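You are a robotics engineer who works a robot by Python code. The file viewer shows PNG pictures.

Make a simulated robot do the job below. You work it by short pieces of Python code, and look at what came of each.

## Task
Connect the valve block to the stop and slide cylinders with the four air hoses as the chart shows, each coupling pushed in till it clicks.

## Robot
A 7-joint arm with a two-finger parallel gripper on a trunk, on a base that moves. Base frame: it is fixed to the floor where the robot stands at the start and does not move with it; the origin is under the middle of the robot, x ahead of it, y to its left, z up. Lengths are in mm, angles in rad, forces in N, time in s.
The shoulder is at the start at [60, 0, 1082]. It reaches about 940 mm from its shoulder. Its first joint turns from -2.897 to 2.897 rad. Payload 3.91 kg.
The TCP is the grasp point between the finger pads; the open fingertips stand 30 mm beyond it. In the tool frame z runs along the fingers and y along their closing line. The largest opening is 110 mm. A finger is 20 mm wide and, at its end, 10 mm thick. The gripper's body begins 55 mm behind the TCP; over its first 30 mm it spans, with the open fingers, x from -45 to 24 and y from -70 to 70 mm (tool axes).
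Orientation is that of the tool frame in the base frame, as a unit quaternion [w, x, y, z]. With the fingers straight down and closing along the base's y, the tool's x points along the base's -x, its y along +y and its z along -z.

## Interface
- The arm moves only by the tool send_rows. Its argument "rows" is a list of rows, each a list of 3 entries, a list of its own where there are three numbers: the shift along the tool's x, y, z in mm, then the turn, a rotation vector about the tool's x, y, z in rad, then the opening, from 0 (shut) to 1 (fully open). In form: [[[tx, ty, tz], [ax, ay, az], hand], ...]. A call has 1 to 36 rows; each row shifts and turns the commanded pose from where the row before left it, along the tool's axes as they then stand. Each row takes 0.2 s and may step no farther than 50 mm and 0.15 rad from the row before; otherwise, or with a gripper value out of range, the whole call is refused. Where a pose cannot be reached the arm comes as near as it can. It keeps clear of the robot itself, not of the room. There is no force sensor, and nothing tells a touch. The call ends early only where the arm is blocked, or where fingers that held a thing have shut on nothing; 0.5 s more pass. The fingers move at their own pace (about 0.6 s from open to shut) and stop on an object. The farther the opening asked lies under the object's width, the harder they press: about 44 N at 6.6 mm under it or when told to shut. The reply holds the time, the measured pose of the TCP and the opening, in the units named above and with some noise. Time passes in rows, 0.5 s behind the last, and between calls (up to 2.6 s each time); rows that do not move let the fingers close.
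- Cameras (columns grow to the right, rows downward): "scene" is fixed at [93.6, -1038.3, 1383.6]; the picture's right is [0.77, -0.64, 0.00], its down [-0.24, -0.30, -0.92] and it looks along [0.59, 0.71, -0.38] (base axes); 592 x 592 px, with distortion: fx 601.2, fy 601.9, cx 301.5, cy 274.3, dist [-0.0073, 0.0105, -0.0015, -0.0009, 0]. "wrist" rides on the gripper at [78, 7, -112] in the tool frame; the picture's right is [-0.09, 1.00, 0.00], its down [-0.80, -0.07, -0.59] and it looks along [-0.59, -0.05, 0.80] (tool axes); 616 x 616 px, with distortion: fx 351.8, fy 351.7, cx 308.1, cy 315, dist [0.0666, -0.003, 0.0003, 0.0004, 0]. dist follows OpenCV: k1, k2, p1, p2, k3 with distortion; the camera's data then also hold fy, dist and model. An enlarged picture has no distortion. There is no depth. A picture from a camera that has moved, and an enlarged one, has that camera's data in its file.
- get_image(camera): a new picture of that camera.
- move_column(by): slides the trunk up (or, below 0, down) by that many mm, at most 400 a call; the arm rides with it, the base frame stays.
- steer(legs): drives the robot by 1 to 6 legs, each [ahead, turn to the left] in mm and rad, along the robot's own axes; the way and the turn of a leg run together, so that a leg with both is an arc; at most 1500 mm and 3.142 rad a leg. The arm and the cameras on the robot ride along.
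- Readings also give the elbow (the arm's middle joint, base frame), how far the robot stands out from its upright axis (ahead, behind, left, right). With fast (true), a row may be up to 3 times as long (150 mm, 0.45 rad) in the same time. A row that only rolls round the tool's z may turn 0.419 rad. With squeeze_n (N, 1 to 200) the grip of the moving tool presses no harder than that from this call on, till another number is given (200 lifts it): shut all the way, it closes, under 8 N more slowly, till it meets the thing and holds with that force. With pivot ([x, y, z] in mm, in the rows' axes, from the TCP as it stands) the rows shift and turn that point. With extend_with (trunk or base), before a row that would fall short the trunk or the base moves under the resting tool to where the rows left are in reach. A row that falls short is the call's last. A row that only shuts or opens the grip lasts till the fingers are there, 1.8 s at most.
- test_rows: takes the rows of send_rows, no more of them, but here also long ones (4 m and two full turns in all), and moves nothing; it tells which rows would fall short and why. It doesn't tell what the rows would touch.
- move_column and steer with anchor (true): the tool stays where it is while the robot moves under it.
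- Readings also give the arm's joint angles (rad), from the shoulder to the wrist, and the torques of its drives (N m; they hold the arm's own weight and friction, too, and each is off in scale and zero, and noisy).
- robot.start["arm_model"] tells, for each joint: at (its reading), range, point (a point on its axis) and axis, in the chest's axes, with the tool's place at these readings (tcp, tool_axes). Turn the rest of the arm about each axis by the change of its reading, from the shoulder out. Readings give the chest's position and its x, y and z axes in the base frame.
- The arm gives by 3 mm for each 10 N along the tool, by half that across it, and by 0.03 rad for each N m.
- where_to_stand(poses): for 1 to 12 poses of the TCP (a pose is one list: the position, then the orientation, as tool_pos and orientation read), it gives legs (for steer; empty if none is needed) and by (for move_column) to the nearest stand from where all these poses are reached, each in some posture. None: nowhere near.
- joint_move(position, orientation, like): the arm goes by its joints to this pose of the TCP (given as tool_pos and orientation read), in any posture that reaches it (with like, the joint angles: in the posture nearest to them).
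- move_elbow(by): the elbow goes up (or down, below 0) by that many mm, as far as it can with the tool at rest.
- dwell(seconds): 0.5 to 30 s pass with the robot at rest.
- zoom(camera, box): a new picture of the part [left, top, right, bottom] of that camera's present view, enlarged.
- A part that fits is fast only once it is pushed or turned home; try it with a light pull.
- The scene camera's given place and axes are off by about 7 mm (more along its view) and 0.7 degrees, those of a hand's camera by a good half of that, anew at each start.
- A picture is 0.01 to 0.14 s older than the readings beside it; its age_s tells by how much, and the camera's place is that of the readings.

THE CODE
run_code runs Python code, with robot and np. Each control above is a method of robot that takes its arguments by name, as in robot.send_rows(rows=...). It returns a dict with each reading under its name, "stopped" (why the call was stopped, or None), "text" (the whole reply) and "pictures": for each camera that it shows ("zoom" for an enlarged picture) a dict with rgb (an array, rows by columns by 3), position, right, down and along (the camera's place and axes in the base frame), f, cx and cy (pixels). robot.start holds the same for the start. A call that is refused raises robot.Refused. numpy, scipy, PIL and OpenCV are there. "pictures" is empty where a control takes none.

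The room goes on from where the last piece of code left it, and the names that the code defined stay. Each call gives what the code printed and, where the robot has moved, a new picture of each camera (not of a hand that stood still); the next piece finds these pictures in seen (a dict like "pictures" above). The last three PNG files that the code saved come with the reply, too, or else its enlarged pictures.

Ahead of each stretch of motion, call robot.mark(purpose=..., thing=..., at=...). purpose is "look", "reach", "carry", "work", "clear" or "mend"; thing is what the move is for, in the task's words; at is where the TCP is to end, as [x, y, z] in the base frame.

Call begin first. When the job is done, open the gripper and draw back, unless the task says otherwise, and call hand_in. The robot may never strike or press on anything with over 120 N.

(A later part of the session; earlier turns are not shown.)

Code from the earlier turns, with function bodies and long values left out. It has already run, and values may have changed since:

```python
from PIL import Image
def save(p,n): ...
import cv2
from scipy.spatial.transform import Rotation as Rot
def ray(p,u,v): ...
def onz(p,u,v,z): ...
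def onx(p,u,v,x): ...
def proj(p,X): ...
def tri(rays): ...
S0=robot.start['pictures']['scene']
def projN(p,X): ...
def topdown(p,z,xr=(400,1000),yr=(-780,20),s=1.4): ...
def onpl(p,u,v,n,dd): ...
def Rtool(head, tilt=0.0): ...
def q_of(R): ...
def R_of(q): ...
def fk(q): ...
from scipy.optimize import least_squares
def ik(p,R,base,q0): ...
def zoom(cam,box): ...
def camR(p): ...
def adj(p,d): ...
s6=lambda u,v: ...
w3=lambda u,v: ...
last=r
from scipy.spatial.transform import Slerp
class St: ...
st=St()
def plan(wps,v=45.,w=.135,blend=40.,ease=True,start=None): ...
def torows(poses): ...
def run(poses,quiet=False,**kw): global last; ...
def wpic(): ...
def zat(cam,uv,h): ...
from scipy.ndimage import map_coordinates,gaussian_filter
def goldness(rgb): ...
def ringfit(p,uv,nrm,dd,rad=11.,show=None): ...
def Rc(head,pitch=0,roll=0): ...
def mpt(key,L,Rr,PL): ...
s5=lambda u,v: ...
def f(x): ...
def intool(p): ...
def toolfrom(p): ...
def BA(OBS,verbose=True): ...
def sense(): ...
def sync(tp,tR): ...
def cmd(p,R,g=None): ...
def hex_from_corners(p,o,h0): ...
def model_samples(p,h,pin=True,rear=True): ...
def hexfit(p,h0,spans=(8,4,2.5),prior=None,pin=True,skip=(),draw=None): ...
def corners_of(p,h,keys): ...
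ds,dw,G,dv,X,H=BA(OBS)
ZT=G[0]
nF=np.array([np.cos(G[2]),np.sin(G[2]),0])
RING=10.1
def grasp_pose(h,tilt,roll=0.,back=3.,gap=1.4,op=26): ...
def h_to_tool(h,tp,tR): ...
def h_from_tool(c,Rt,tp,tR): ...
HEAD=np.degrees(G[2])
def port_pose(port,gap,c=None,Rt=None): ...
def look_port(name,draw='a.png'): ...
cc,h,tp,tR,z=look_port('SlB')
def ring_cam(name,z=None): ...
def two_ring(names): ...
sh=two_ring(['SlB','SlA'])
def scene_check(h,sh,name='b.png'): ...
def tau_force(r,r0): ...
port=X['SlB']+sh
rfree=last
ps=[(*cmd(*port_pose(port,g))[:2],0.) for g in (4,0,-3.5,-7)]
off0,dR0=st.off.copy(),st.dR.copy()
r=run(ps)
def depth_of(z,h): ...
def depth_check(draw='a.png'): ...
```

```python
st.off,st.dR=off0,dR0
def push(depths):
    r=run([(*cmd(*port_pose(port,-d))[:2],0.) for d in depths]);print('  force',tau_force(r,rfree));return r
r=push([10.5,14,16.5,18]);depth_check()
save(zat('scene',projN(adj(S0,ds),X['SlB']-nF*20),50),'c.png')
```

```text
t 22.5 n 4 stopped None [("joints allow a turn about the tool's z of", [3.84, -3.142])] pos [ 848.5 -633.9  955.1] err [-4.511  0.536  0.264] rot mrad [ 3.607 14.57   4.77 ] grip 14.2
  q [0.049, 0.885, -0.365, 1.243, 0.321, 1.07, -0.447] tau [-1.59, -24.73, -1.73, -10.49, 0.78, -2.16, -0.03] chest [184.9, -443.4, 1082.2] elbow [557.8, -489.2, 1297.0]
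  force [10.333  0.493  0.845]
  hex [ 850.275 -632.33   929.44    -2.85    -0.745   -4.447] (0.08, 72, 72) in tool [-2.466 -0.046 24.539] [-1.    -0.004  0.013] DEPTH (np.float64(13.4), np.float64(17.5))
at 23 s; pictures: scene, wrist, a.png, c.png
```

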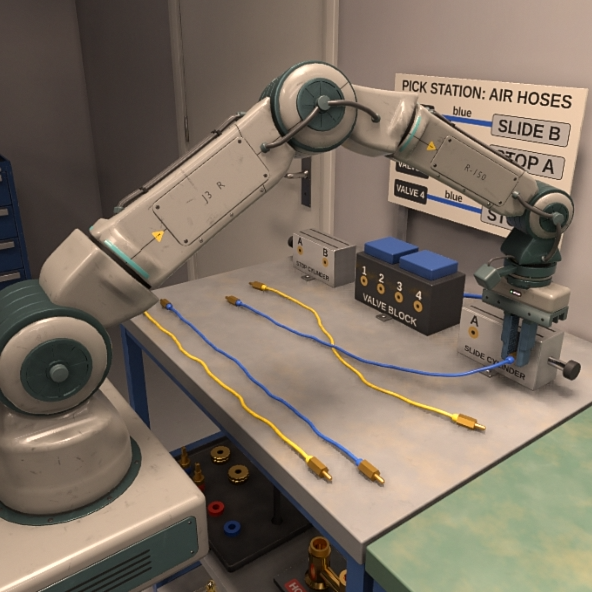

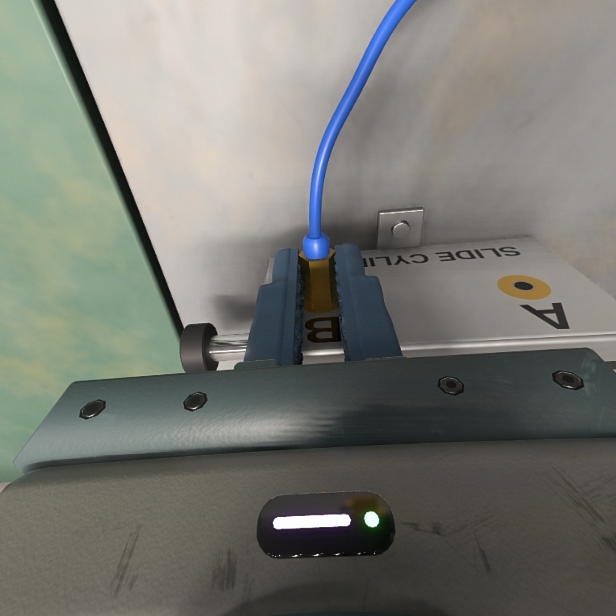

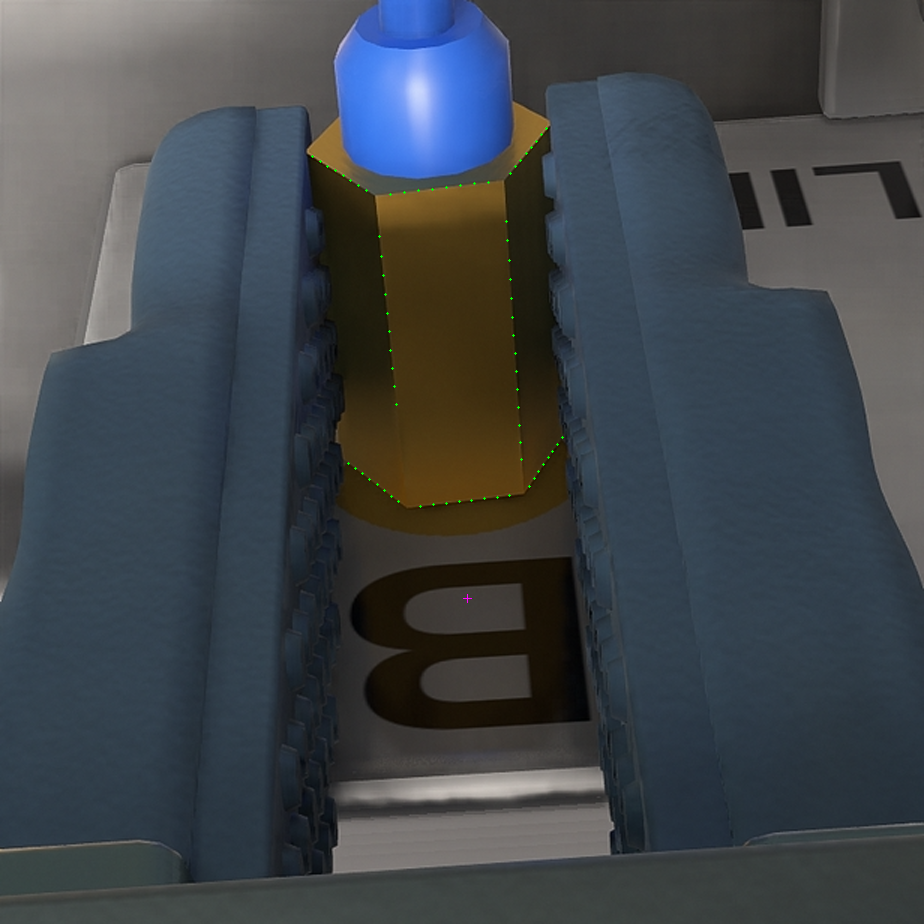

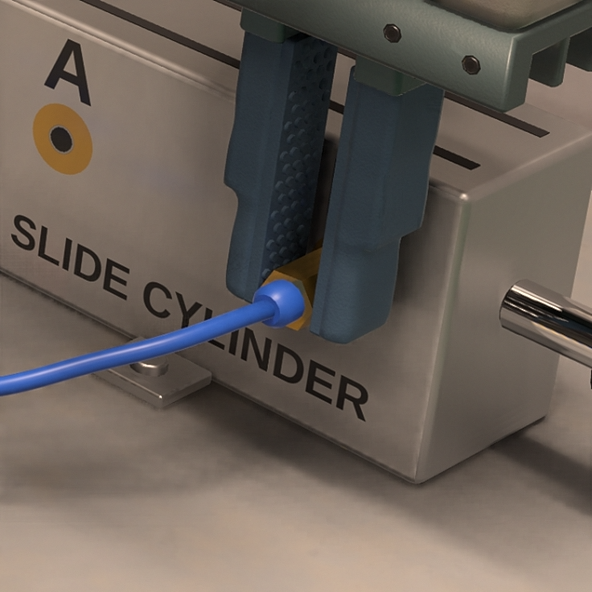

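```python
r=push([20.5,22.5]);depth_check()
```

```text
t 23.2 n 2 stopped None [("joints allow a turn about the tool's z of", [3.84, -3.142])] pos [ 849.3 -632.8  953.6] err [-8.203  1.912 -1.236] rot mrad [ 5.779 20.51   2.776] grip 14.2
  q [0.052, 0.897, -0.365, 1.222, 0.319, 1.087, -0.442] tau [-1.62, -25.33, -0.96, -13.64, 1.29, -4.29, -0.03] chest [182.8, -442.1, 1082.8] elbow [561.6, -492.2, 1293.1]
  force [20.008  0.023 -0.703]
  hex [ 851.23  -633.541  930.178   -2.881   -1.265   -4.174] (0.14, 72, 72) in tool [-2.529 -0.01  24.717] [-1.    -0.002  0.015] DEPTH (np.float64(14.0), np.float64(16.0))
at 23 s; pictures: scene, wrist, a.png
```

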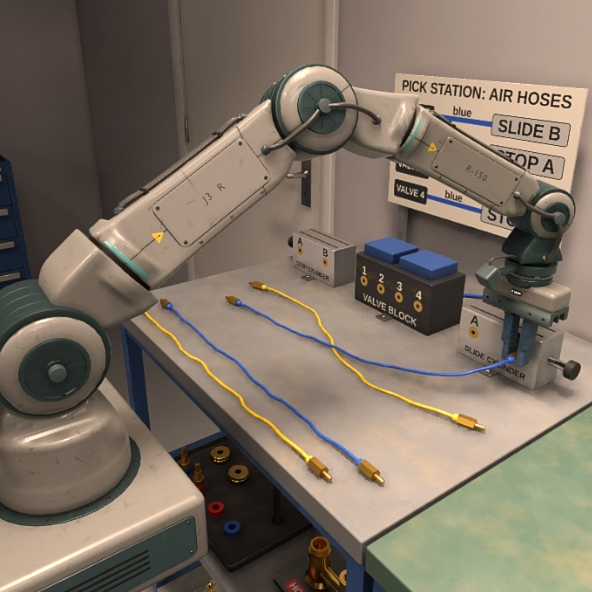

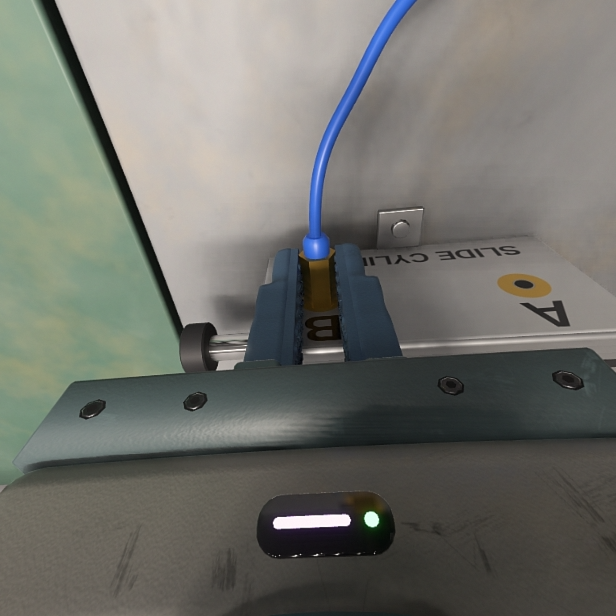

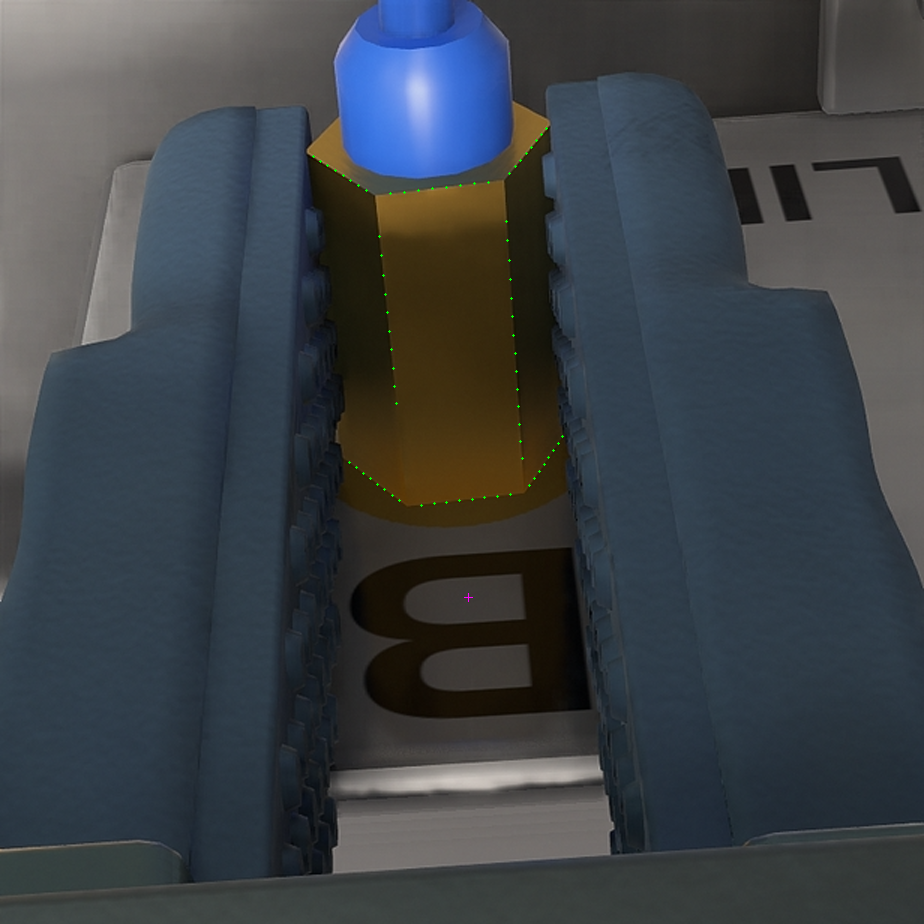

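```python
r=push([17,13,10.5]);depth_check()
```

```text
t 24.0 n 3 stopped None [("joints allow a turn about the tool's z of", [3.84, -3.142])] pos [ 847.5 -633.3  954.4] err [ 1.975  0.678 -0.436] rot mrad [-0.865 -3.312  4.77 ] grip 14.2
  q [0.049, 0.867, -0.361, 1.272, 0.323, 1.038, -0.454] tau [0.68, -23.35, -2.42, -4.95, -0.2, 1.02, -0.12] chest [186.6, -443.3, 1081.7] elbow [555.6, -489.6, 1301.1]
  force [-4.622  0.219  1.738]
  hex [ 850.127 -633.     928.712   -2.796    0.153   -4.661] (0.08, 74, 74) in tool [-2.455 -0.044 24.543] [-1.    -0.003  0.013] DEPTH (np.float64(13.9), np.float64(18.2))
at 24 s; pictures: scene, wrist, a.png
```

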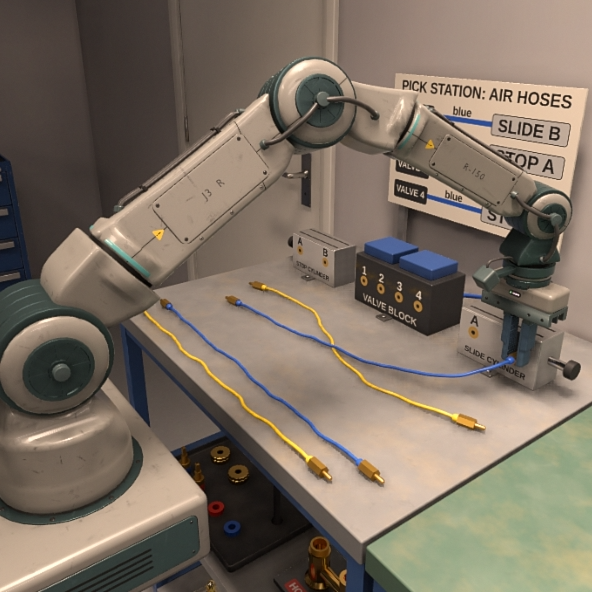

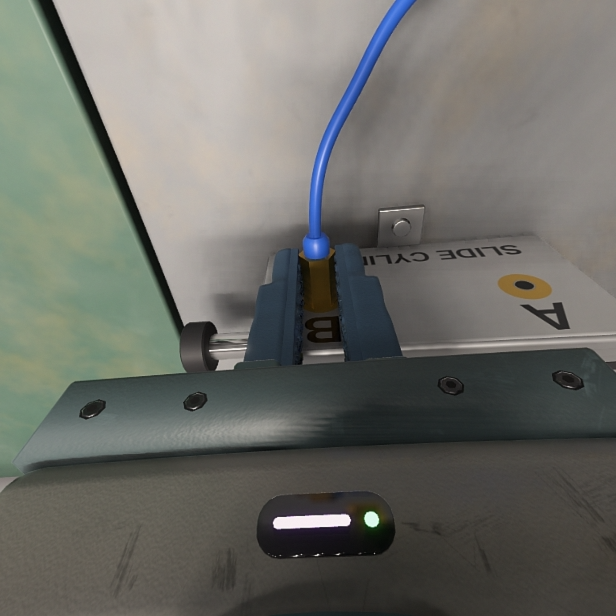

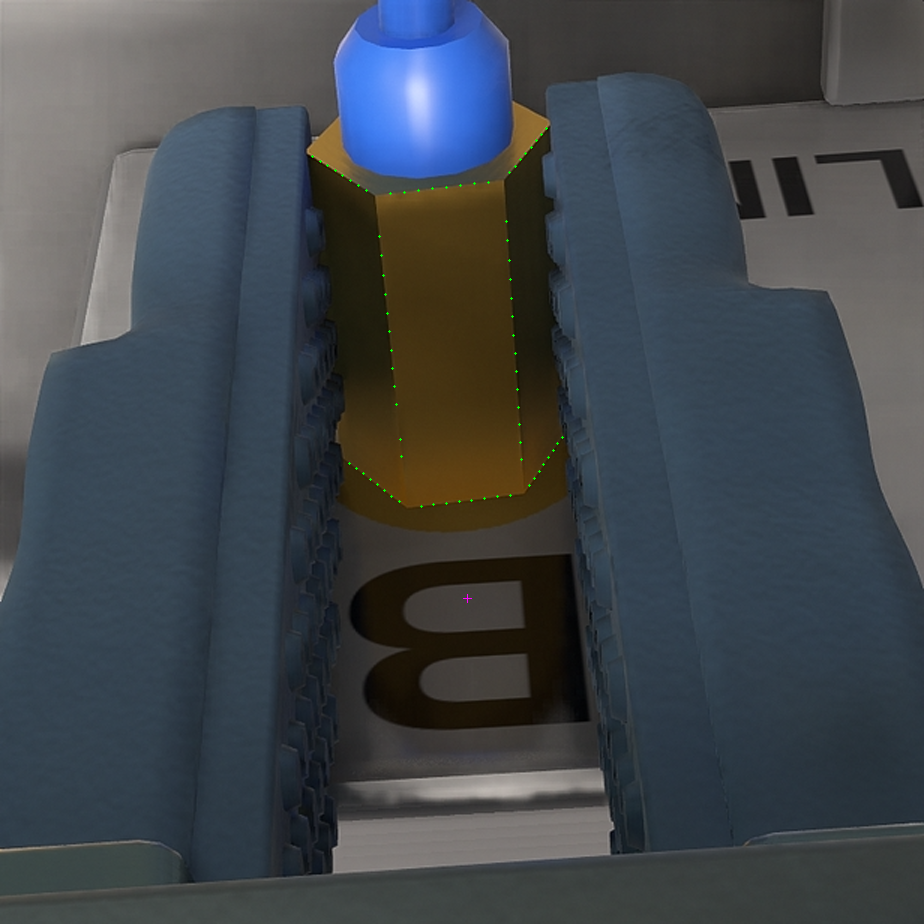

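```python
r=push([8.3]);depth_check()
zL=zoom('scene',[195,245,295,345]);save(zL,'b.png')
```

```text
t 24.3 n 1 stopped None [("joints allow a turn about the tool's z of", [3.84, -3.316])] pos [ 847.4 -633.3  954.3] err [ 4.07   0.543 -0.536] rot mrad [ 0.961 -9.358  6.793] grip 14.2
  q [0.049, 0.866, -0.361, 1.279, 0.325, 1.031, -0.456] tau [1.57, -23.24, -2.71, -3.91, -0.55, 1.73, -0.1] chest [186.7, -443.3, 1081.7] elbow [553.1, -486.9, 1301.5]
  force [-8.09  -0.278  2.431]
  hex [ 850.481 -634.     928.959   -2.721    0.479   -4.721] (0.08, 74, 74) in tool [-2.465 -0.048 24.55 ] [-1.    -0.003  0.012] DEPTH (np.float64(13.85), np.float64(17.9))
at 24 s; pictures: scene, wrist, a.png, b.png
```

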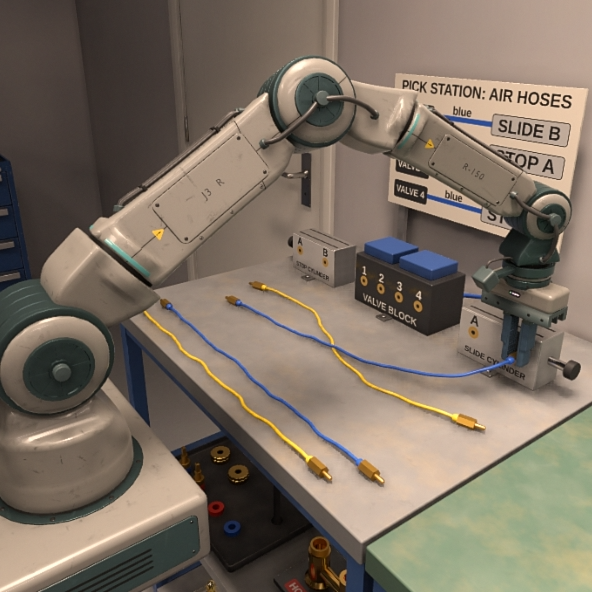

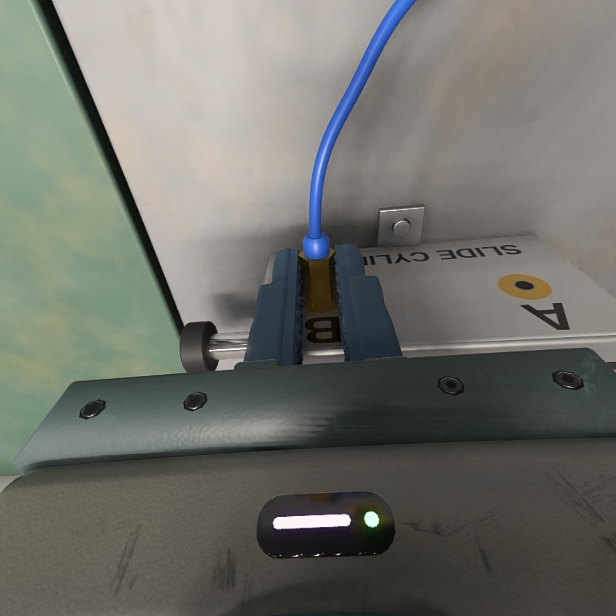

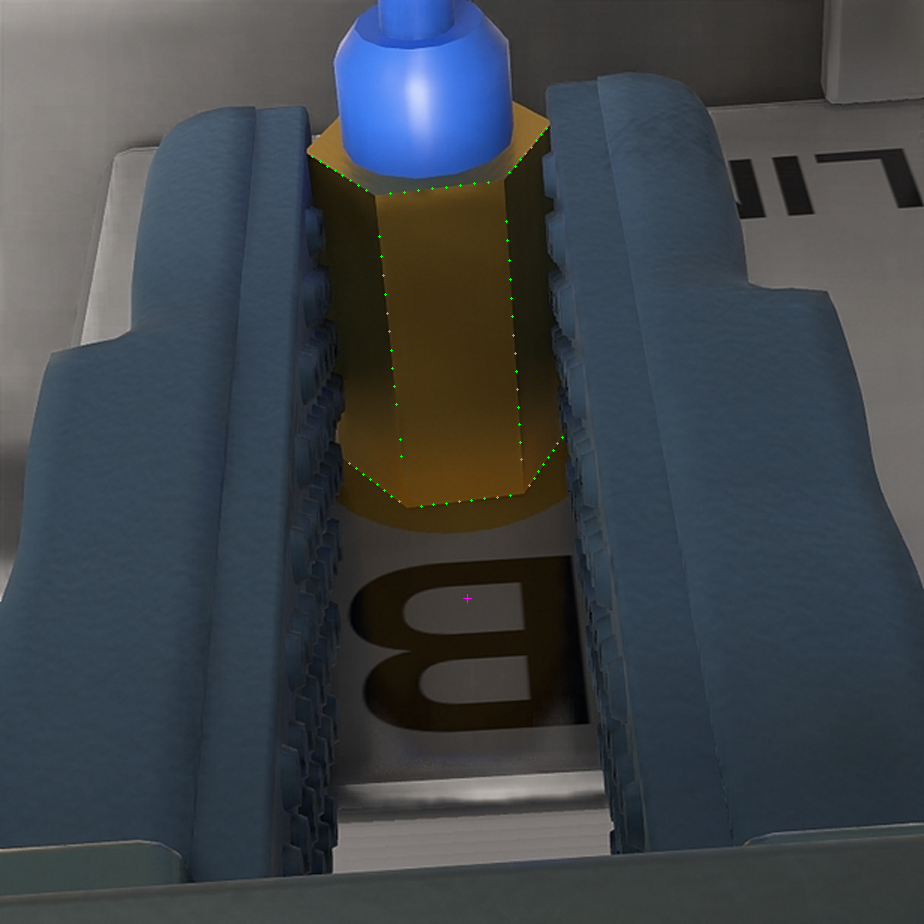

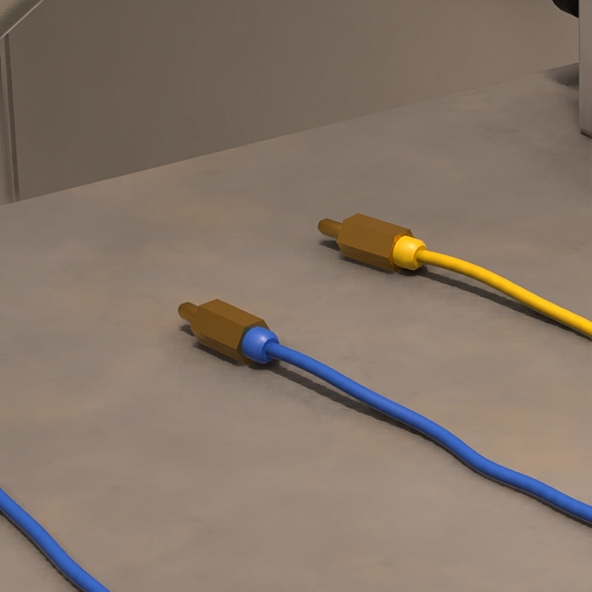

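```python
def scene_coupling(z,tip,boot):
    p=adj(z,ds);a,b=onz(p,*tip,ZT+7),onz(p,*boot,ZT+7);d=(a-b)/np.linalg.norm(a-b)
    h0=np.r_[a-26*d,np.degrees(np.arctan2(d[1],d[0])),0,0]
    h,e=hexfit(p,h0,spans=(5,3,2),prior=lambda h:[(h[2]-ZT-7)*2,h[4]*.5,h[5]*.3]);print('scene',h0,np.linalg.norm(a-b),h,e);return h
hn=scene_coupling(zL,(181,308),(272,348))
def release(op=28):
    a=cmd(*port_pose(port,-12.8));return [(a[0],a[1],0.),(a[0],a[1],op/110)]
def look_coupling(hn,draw='a.png',spans=(25,12,6,3,2.5)):
    W,tp,tR=sense();sync(tp,tR);z=zat('wrist',projN(adj(W,dw),hn[:3]+3*Rc(hn[3])[:,0]),70)
    h,e=hexfit(adj(z,dw),hn,spans=spans,draw=draw,prior=lambda h:[h[4]*.3,h[5]*.1]);print('coupling',h,e);return h,z
robot.mark(purpose='clear',thing='blue air hose coupling in SLIDE B',at=[832,-630,990])
ps=release();up=ps[-1][0]+[0,0,22]-nF*4
ps+=plan([(up,None,None)],v=14,start=ps[-1])
TILT=15
gp,gR=grasp_pose(hn,TILT)
r=run(ps)
robot.mark(purpose='reach',thing='blue air hose, left coupling',at=[float(a) for a in gp])
r=run(plan([(st.p+[-8,3,22],None,None),cmd(gp+[0,0,60]-Rc(hn[3])[:,0]*14,gR,30),cmd(gp+[0,0,28]-Rc(hn[3])[:,0]*4,gR,30)]))
hg,z=look_coupling(hn)
save(zat('scene',projN(adj(S0,ds),X['SlB']-nF*20),50),'c.png')
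```

```text
scene [ 686.312 -119.232  886.081   97.202    0.       0.   ] 46.13105204745131 [ 685.87  -120.1    886.061   98.775    2.243   -0.014] (0.11, 91, 102)
t 25.8 n 4 stopped None [("joints allow a turn about the tool's z of", [3.84, -3.142])] pos [ 843.6 -633.6  978. ] err [-0.229  0.274  1.164] rot mrad [ 1.172 -1.363  6.78 ] grip 28.2
  q [0.045, 0.833, -0.367, 1.271, 0.309, 1.077, -0.447] tau [-0.16, -21.93, -2.27, -6.91, -0.03, 0.08, 0.03] chest [184.9, -442.0, 1081.8] elbow [544.9, -488.6, 1311.5]
t 29.4 n 16 stopped None [("joints allow a turn about the tool's z of", [5.061, -2.618])] pos [ 688.9 -133.7  942.2] err [-1.207  2.005  1.851] rot mrad [ 0.058 -0.902  2.977] grip 28.2
  q [-0.401, 0.637, 0.229, 1.758, 0.169, 0.672, -1.328] tau [0.19, -18.5, 1.79, -5.84, 0.27, -0.19, 0.0] chest [184.8, -441.9, 1081.7] elbow [483.4, -352.8, 1365.1]
actual [ 687.782 -133.941  941.477] off [-2.325  1.764  1.127] dR [-3.279  1.177  6.991]
coupling [ 685.788 -117.83   886.484   95.983   -0.224   -0.024] (0.06, 110, 117)
at 29 s; pictures: scene, wrist, a.png, c.png
```

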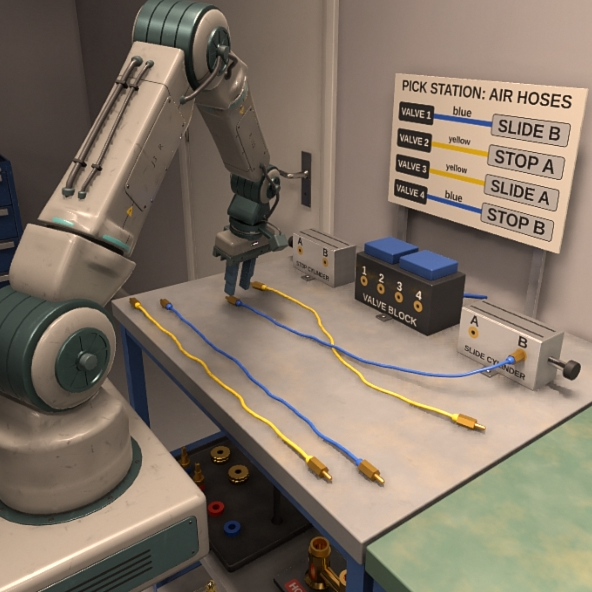

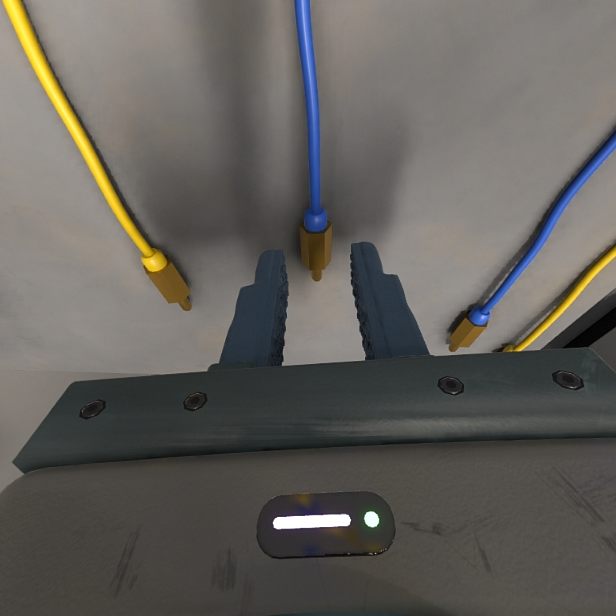

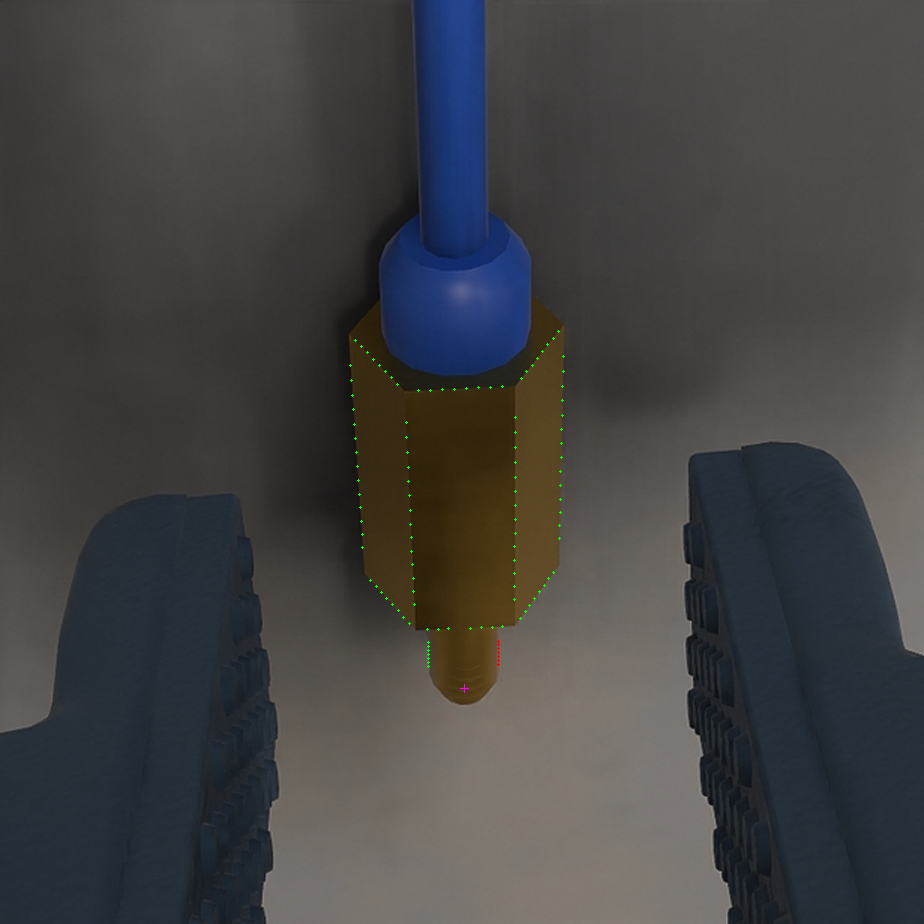

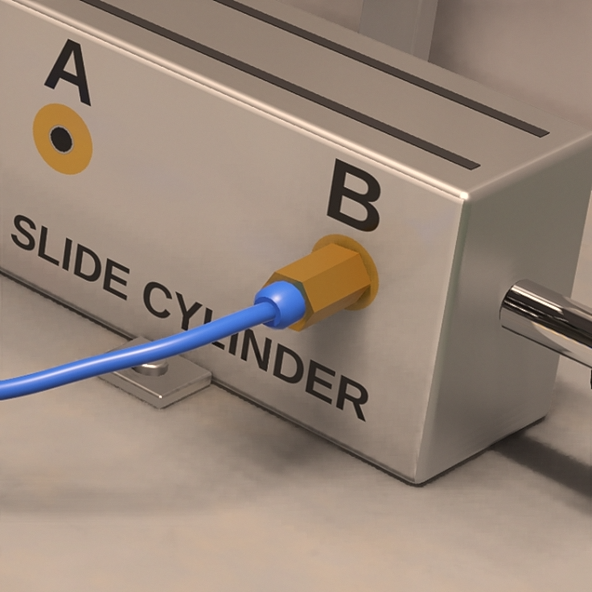

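```python
TILT=12
def grip(hg,tilt,thing,gap=1.4):
    global tp,tR
    gp,gR=grasp_pose(hg,tilt,gap=gap)
    robot.mark(purpose='reach',thing=thing,at=[float(a) for a in gp])
    ps=plan([cmd(gp,gR)],v=20);ps.append((ps[-1][0],ps[-1][1],0.));r=run(ps,quiet=True)
    W,tp,tR=sense();z=zoom('wrist',[252,232,392,372])
    c,Rt=h_to_tool(hg,gp,gR)
    h,e=hexfit(adj(z,dw),h_from_tool(c,Rt,tp,tR),spans=(20,10,4,2.5),skip=('L0','L3'),draw='b.png')
    st.c,st.Rt=h_to_tool(h,tp,tR);print('held',h,e,st.c,st.Rt[:,0],'planned',c)
    return 11<r['gripper_width']<16.5 and e[1]>55 and np.linalg.norm(st.c-c)<3
def carry(name,thing,via=(),lift=22,gap=9):
    pp,pR=port_pose(X[name],gap);tp,tR=st.p+st.off,st.dR@st.R
    robot.mark(purpose='carry',thing=thing,at=[float(a) for a in pp])
    d=pp-tp;d[2]=0;d/=np.linalg.norm(d)
    pts=[tp+[0,0,lift]+d*8]+[np.array(v,float) for v in via]+[pp-nF*25,pp]
    L=np.cumsum(np.linalg.norm(np.diff([tp]+pts[:-1],axis=0),axis=1));fr=np.r_[L/L[-1],1];fr[0]*=.5
    sl=Slerp([0,1],Rot.from_matrix([tR,pR]))
    ps=plan([cmd(p,sl(f).as_matrix()) for p,f in zip(pts,fr)],v=30,blend=40)
    t=robot.test_rows(rows=torows(ps))['text']
    if 'every row' not in t: print(t);return None
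    return run(ps)
if grip(hg,TILT,'blue air hose, left coupling'):
    r=carry('V1','blue air hose coupling to VALVE 1',gap=12)
    cc,h,tp,tR,z=look_port('V1');sh=two_ring(['V1','V2','V3']);scene_check(h,sh,'c.png')
```

```text
t 30.7 n 3 stopped None [("joints allow a turn about the tool's z of", [4.887, -2.618])] pos [ 687.6 -126.1  912.7] err [-1.396  1.929  1.553] rot mrad [-4.051 -2.321  3.186] grip 14.6
held [ 686.974 -115.328  884.203   94.834    4.143    1.388] (0.51, 44, 67) [-4.469  0.126 29.417] [-0.991 -0.017  0.135] planned [-2.934  0.    26.989]
at 31 s; pictures: scene, wrist, b.png
```

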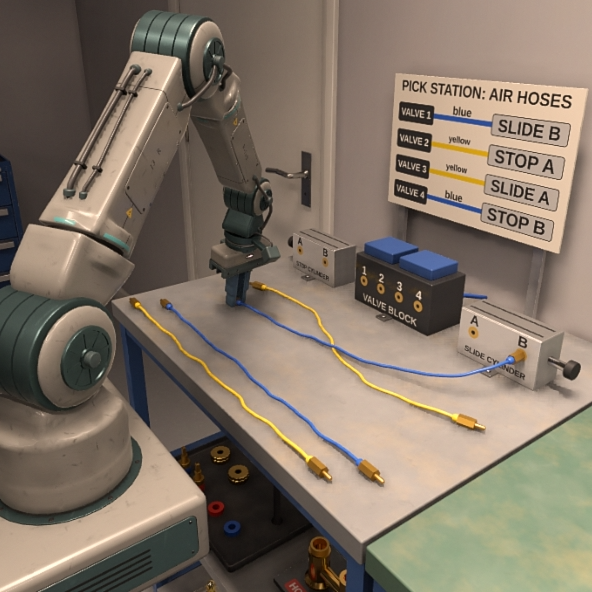

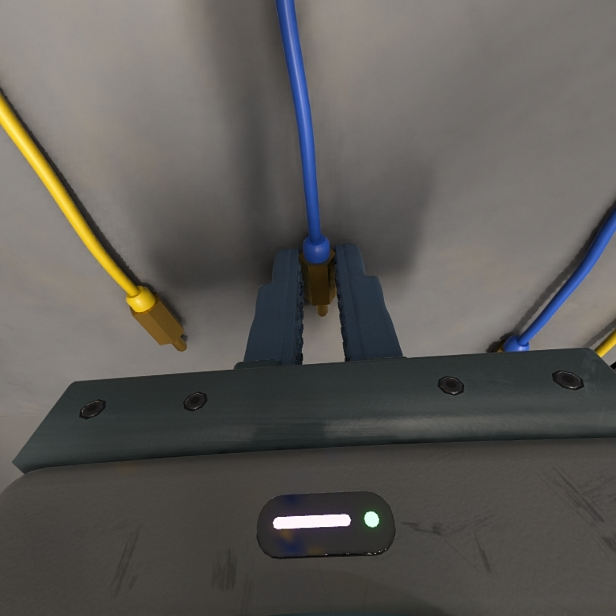

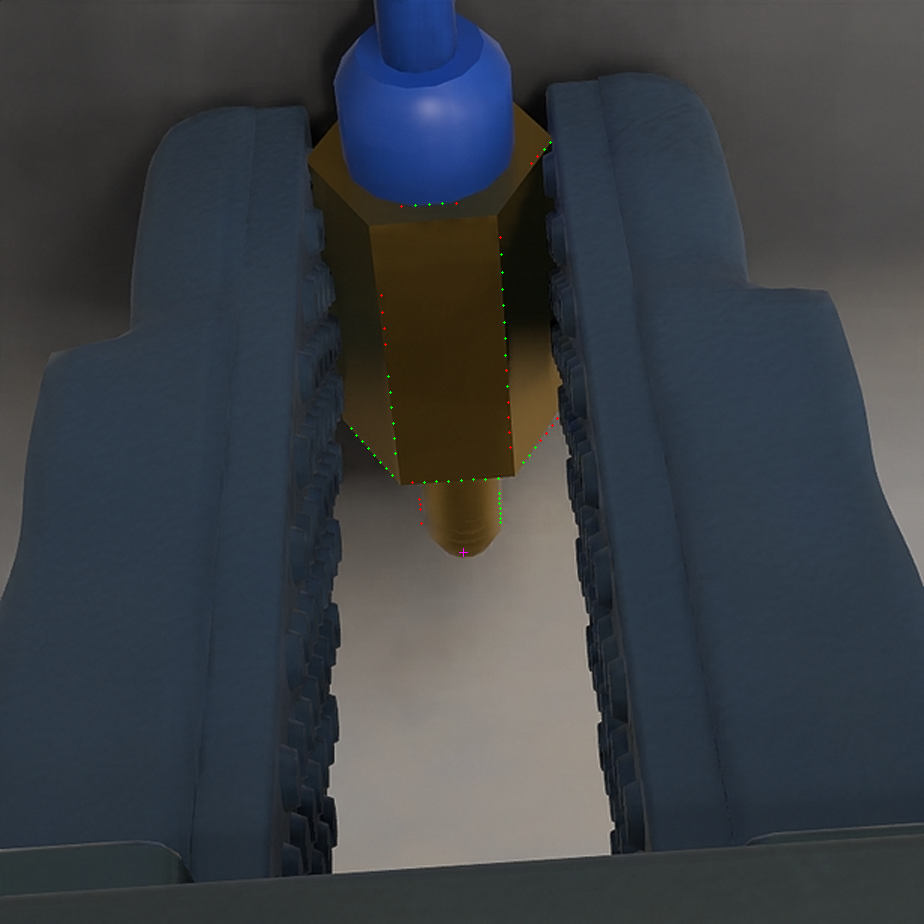

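```python
def hexfit2(p,h0,offs=None,**kw):
    draw=kw.pop('draw',None);q=dict(p);q['rgb']=(255*(p['rgb']/255.)**.6).astype(np.uint8)
    R=Rc(h0[3]);best=None
    for o in offs or [(0,0),(1,0),(-1,0),(2,0),(-2,0)]:
        h=np.array(h0,float);h[:3]+=R@[o[0],o[1],0]
        try: h,e=hexfit(q,h,spans=(7,4,2.5),**kw)
        except Exception as ex: continue
        if best is None or e[1]-20*e[0]>best[1][1]-20*best[1][0]: best=(h,e)
        if e[0]<.15 and e[1]>=(68 if kw.get('skip') else 100): break
    return hexfit(q,best[0],spans=(3,2.5),draw=draw,**kw)
z=zoom('wrist',[252,232,392,372]);c,Rt=h_to_tool(hg,*grasp_pose(hg,TILT))
h,e=hexfit2(adj(z,dw),h_from_tool(c,Rt,tp,tR),skip=('L0','L3'),pin=False,draw='b.png');st.c,st.Rt=h_to_tool(h,tp,tR);print(h,e,st.c,st.Rt[:,0])
h,e=hexfit(adj(z,dw),h,spans=(2.5,2.5),skip=('L0','L3'),pin=False);print(h,e,h_to_tool(h,tp,tR)[0])
```

```text
[ 687.364 -117.552  886.753   95.815   -0.607   -0.266] (0.07, 75, 76) [-2.79  -0.042 26.459] [-0.976  0.     0.216]
[ 687.362 -117.547  886.749   95.823   -0.595   -0.251] (0.07, 75, 76) [-2.795 -0.04  26.463]
at 31 s; pictures: b.png
```

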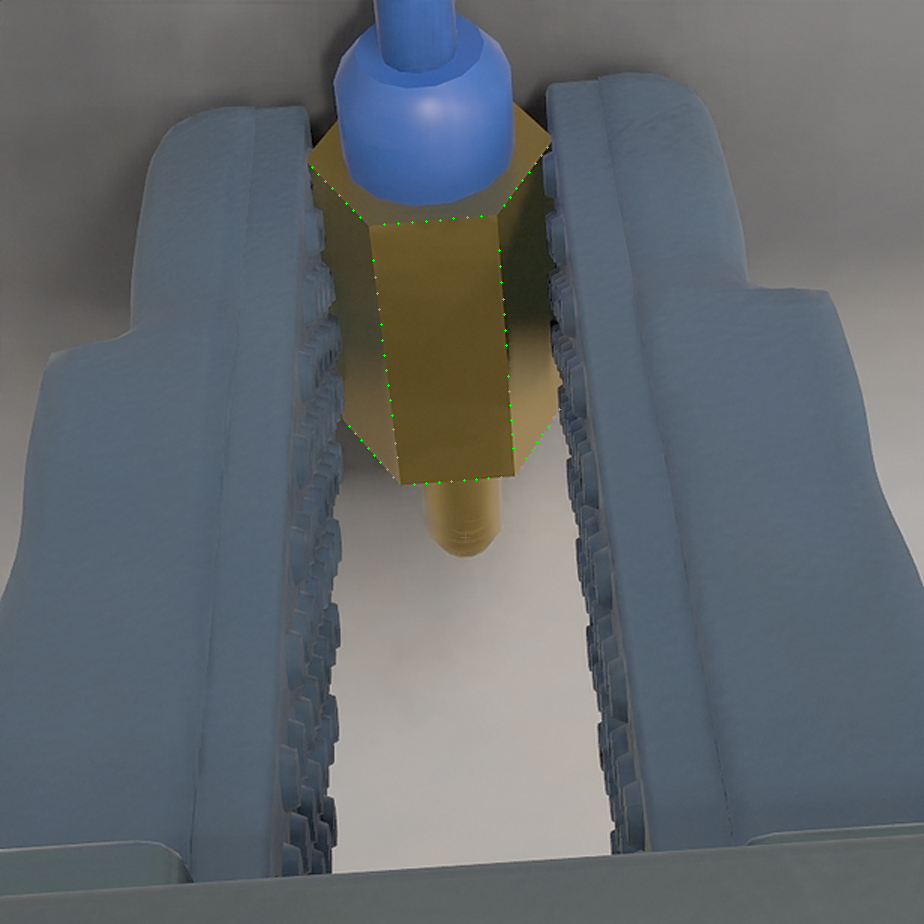

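```python
def held_fit(draw='a.png',c=None,Rt=None):
    W,tp,tR=sense();z=zoom('wrist',[252,232,392,372])
    h,e=hexfit2(adj(z,dw),h_from_tool(st.c if c is None else c,st.Rt if Rt is None else Rt,tp,tR),skip=('L0','L3'),pin=False,draw=draw)
    c,Rt=h_to_tool(h,tp,tR);print('  hex',h,e,'in tool',c,Rt[:,0]);return h,e,c,Rt,tp,tR,z
def grip(hg,tilt,thing,gap=1.4):
    gp,gR=grasp_pose(hg,tilt,gap=gap)
    robot.mark(purpose='reach',thing=thing,at=[float(a) for a in gp])
    ps=plan([cmd(gp,gR)],v=20);ps.append((ps[-1][0],ps[-1][1],0.));r=run(ps,quiet=True)
    c,Rt=h_to_tool(hg,gp,gR);h,e,st.c,st.Rt,tp,tR,z=held_fit('b.png',c,Rt);print('  planned',c)
    return 11<r['gripper_width']<16.5 and e[1]>55 and np.linalg.norm(st.c-c)<3
def look_port(names):
    global port,rfree
    h,e,st.c,st.Rt,tp,tR,z=held_fit();sync(tp,tR);sh=two_ring(names);port=X[names[0]]+sh;rfree=last
    print('tip-port (fwd,left,up)',Rc(HEAD).T@(h[:3]+26*Rc(*h[3:])[:,0]-port));scene_check(h,sh,'c.png');return h
def depth_check(draw='a.png'):
    h,e,c,Rt,tp,tR,z=held_fit(draw);d=depth_of(z,h);print('  DEPTH',d);return d[0]
r=carry('V1','blue air hose coupling to VALVE 1',gap=12)
h=look_port(['V1','V2','V3'])
```

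```text
t 34.3 n 16 stopped None [("joints allow a turn about the tool's z of", [3.316, -4.014])] pos [ 839.6 -275.   951.8] err [-0.722  2.098 -0.848] rot mrad [-0.314  0.567  4.234] grip 14.6
  q [-0.656, 0.773, -0.464, 1.524, 0.377, 0.723, 0.098] tau [0.12, -21.32, -2.79, -5.99, 0.09, -0.35, -0.09] chest [185.0, -441.8, 1081.8] elbow [493.5, -294.9, 1331.8]
  hex [ 847.408 -274.422  926.905   -3.276   -0.185    0.231] (0.09, 73, 74) in tool [-2.508 -0.019 26.107] [-0.976  0.006  0.218]
actual [ 839.353 -274.025  951.862] off [-0.97   3.072 -0.787] dR [2.07  1.988 5.124]
  ring V1 [ 1.161  2.598 -0.029] 0.022 95
  ring V2 [0.877 2.368 0.162] 0.022 92
  ring V3 [0.612 2.393 0.359] 0.029 120
  map shift by baseline [0.265 2.648 0.662] [-0.163 -0.156  0.311  0.001 -0.146  0.158]
tip-port (fwd,left,up) [-11.211  -1.026  -2.387]
at 34 s; pictures: scene, wrist, a.png, c.png
```

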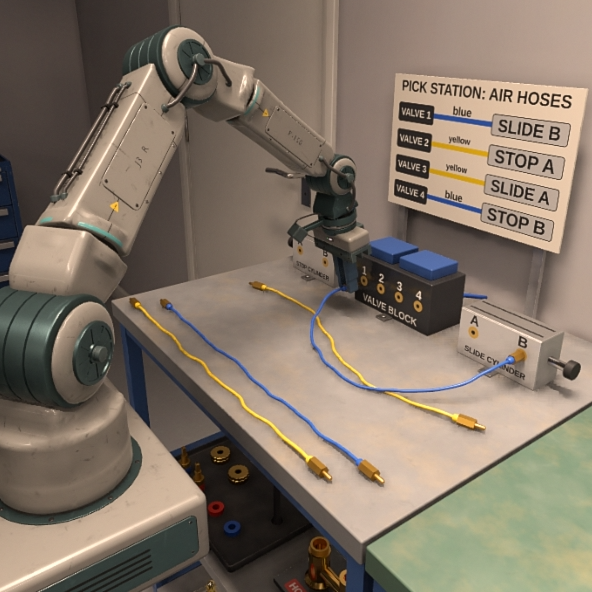

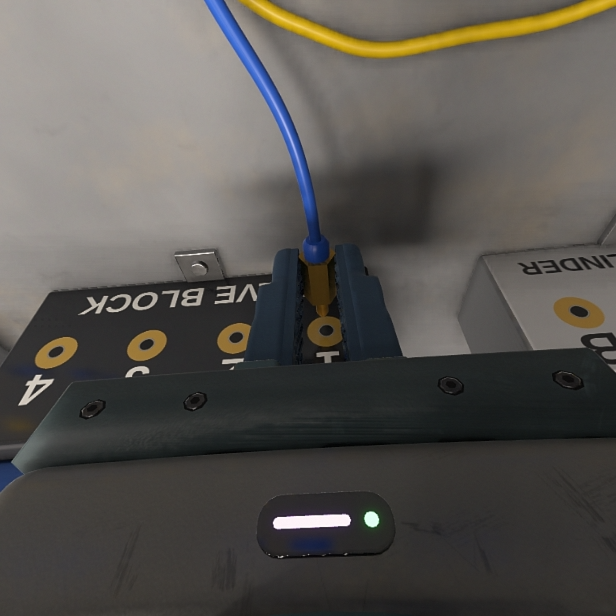

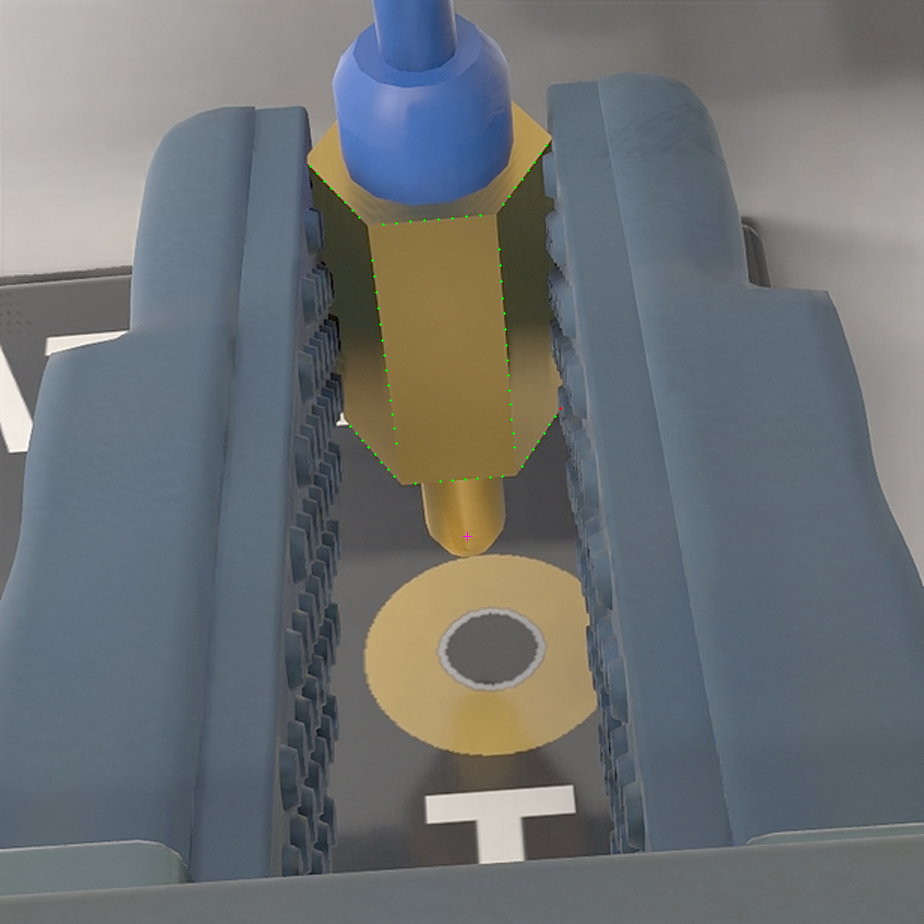

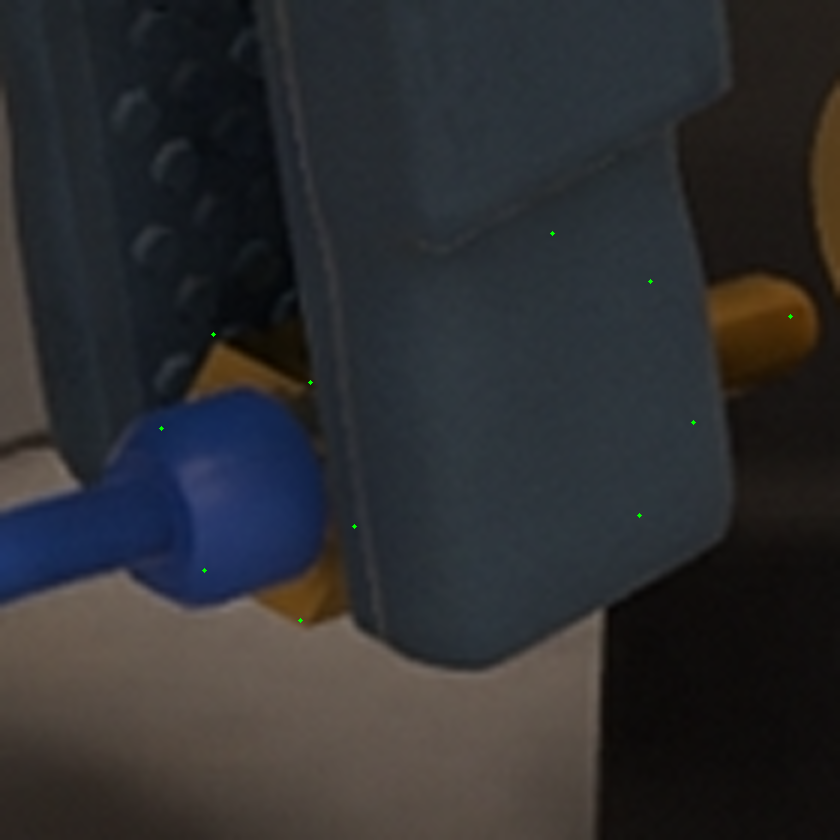

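```python
def insert(thing,dz=0.,home=22.5):
    global port
    port=port+[0,0,dz]
    robot.mark(purpose='work',thing=thing,at=[float(a) for a in port_pose(port,-14)[0]])
    push([-6,-2,1,4,7]);d=depth_check()
    if d<3.3: print('NOT ENTERED');return False
    push([11,15,19,home]);d=depth_check()
    if d<13.6: print('NOT HOME');return False
    push([17,12,8.3]);d2=depth_check()
    return d2>13.3
print(insert('blue air hose coupling into VALVE 1',dz=.25))
zL=zoom('scene',[195,245,295,345]);save(zL,'b.png');zR=zoom('scene',[420,365,520,465]);save(zR,'c.png')
```

```text
t 35.6 n 5 stopped None [("joints allow a turn about the tool's z of", [3.316, -4.014])] pos [ 856.  -275.9  954.6] err [-2.498  1.013 -0.575] rot mrad [1.785 1.379 1.792] grip 14.6
  q [-0.641, 0.808, -0.469, 1.449, 0.372, 0.763, 0.115] tau [1.05, -21.6, -3.34, -8.25, 0.04, -1.32, -0.03] chest [184.3, -442.7, 1084.1] elbow [499.5, -292.3, 1322.1]
  force [4.538 1.007 0.156]
  hex [ 863.051 -275.789  929.761   -3.869   -0.243   -0.027] (0.05, 75, 76) in tool [-2.542 -0.029 26.218] [-0.975  0.004  0.222]
  DEPTH (np.float64(4.9), np.float64(33.9))
t 36.7 n 4 stopped None [("joints allow a turn about the tool's z of", [3.316, -3.84])] pos [ 864.6 -275.5  955.2] err [-9.368  2.361  0.025] rot mrad [-0.056 11.612  3.578] grip 14.6
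  q [-0.618, 0.838, -0.463, 1.389, 0.372, 0.803, 0.112] tau [3.82, -23.49, -6.29, -11.59, -0.22, -3.94, -0.04] chest [182.7, -443.2, 1082.8] elbow [510.4, -297.1, 1311.9]
  force [16.001  1.257  0.526]
  hex [ 872.106 -277.099  929.042   -3.886   -1.018   -0.083] (0.07, 71, 73) in tool [-2.524 -0.044 26.268] [-0.975  0.001  0.224]
  DEPTH (np.float64(14.2), np.float64(11.9))
t 37.4 n 3 stopped None [("joints allow a turn about the tool's z of", [3.316, -4.014])] pos [ 864.9 -275.9  955.2] err [5.105 1.093 0.025] rot mrad [  1.274 -12.754   1.79 ] grip 14.6
  q [-0.632, 0.813, -0.463, 1.435, 0.372, 0.75, 0.112] tau [-0.68, -21.09, -2.59, -2.87, -0.28, 1.81, 0.07] chest [186.9, -442.9, 1082.5] elbow [505.7, -295.3, 1320.7]
  force [-9.622 -3.819  2.268]
  hex [ 871.667 -275.645  929.197   -3.839    0.731    0.252] (0.06, 73, 74) in tool [-2.614 -0.018 26.323] [-0.975  0.002  0.22 ]
  DEPTH (np.float64(14.0), np.float64(12.1))
True
at 37 s; pictures: scene, wrist, a.png, b.png, c.png
```

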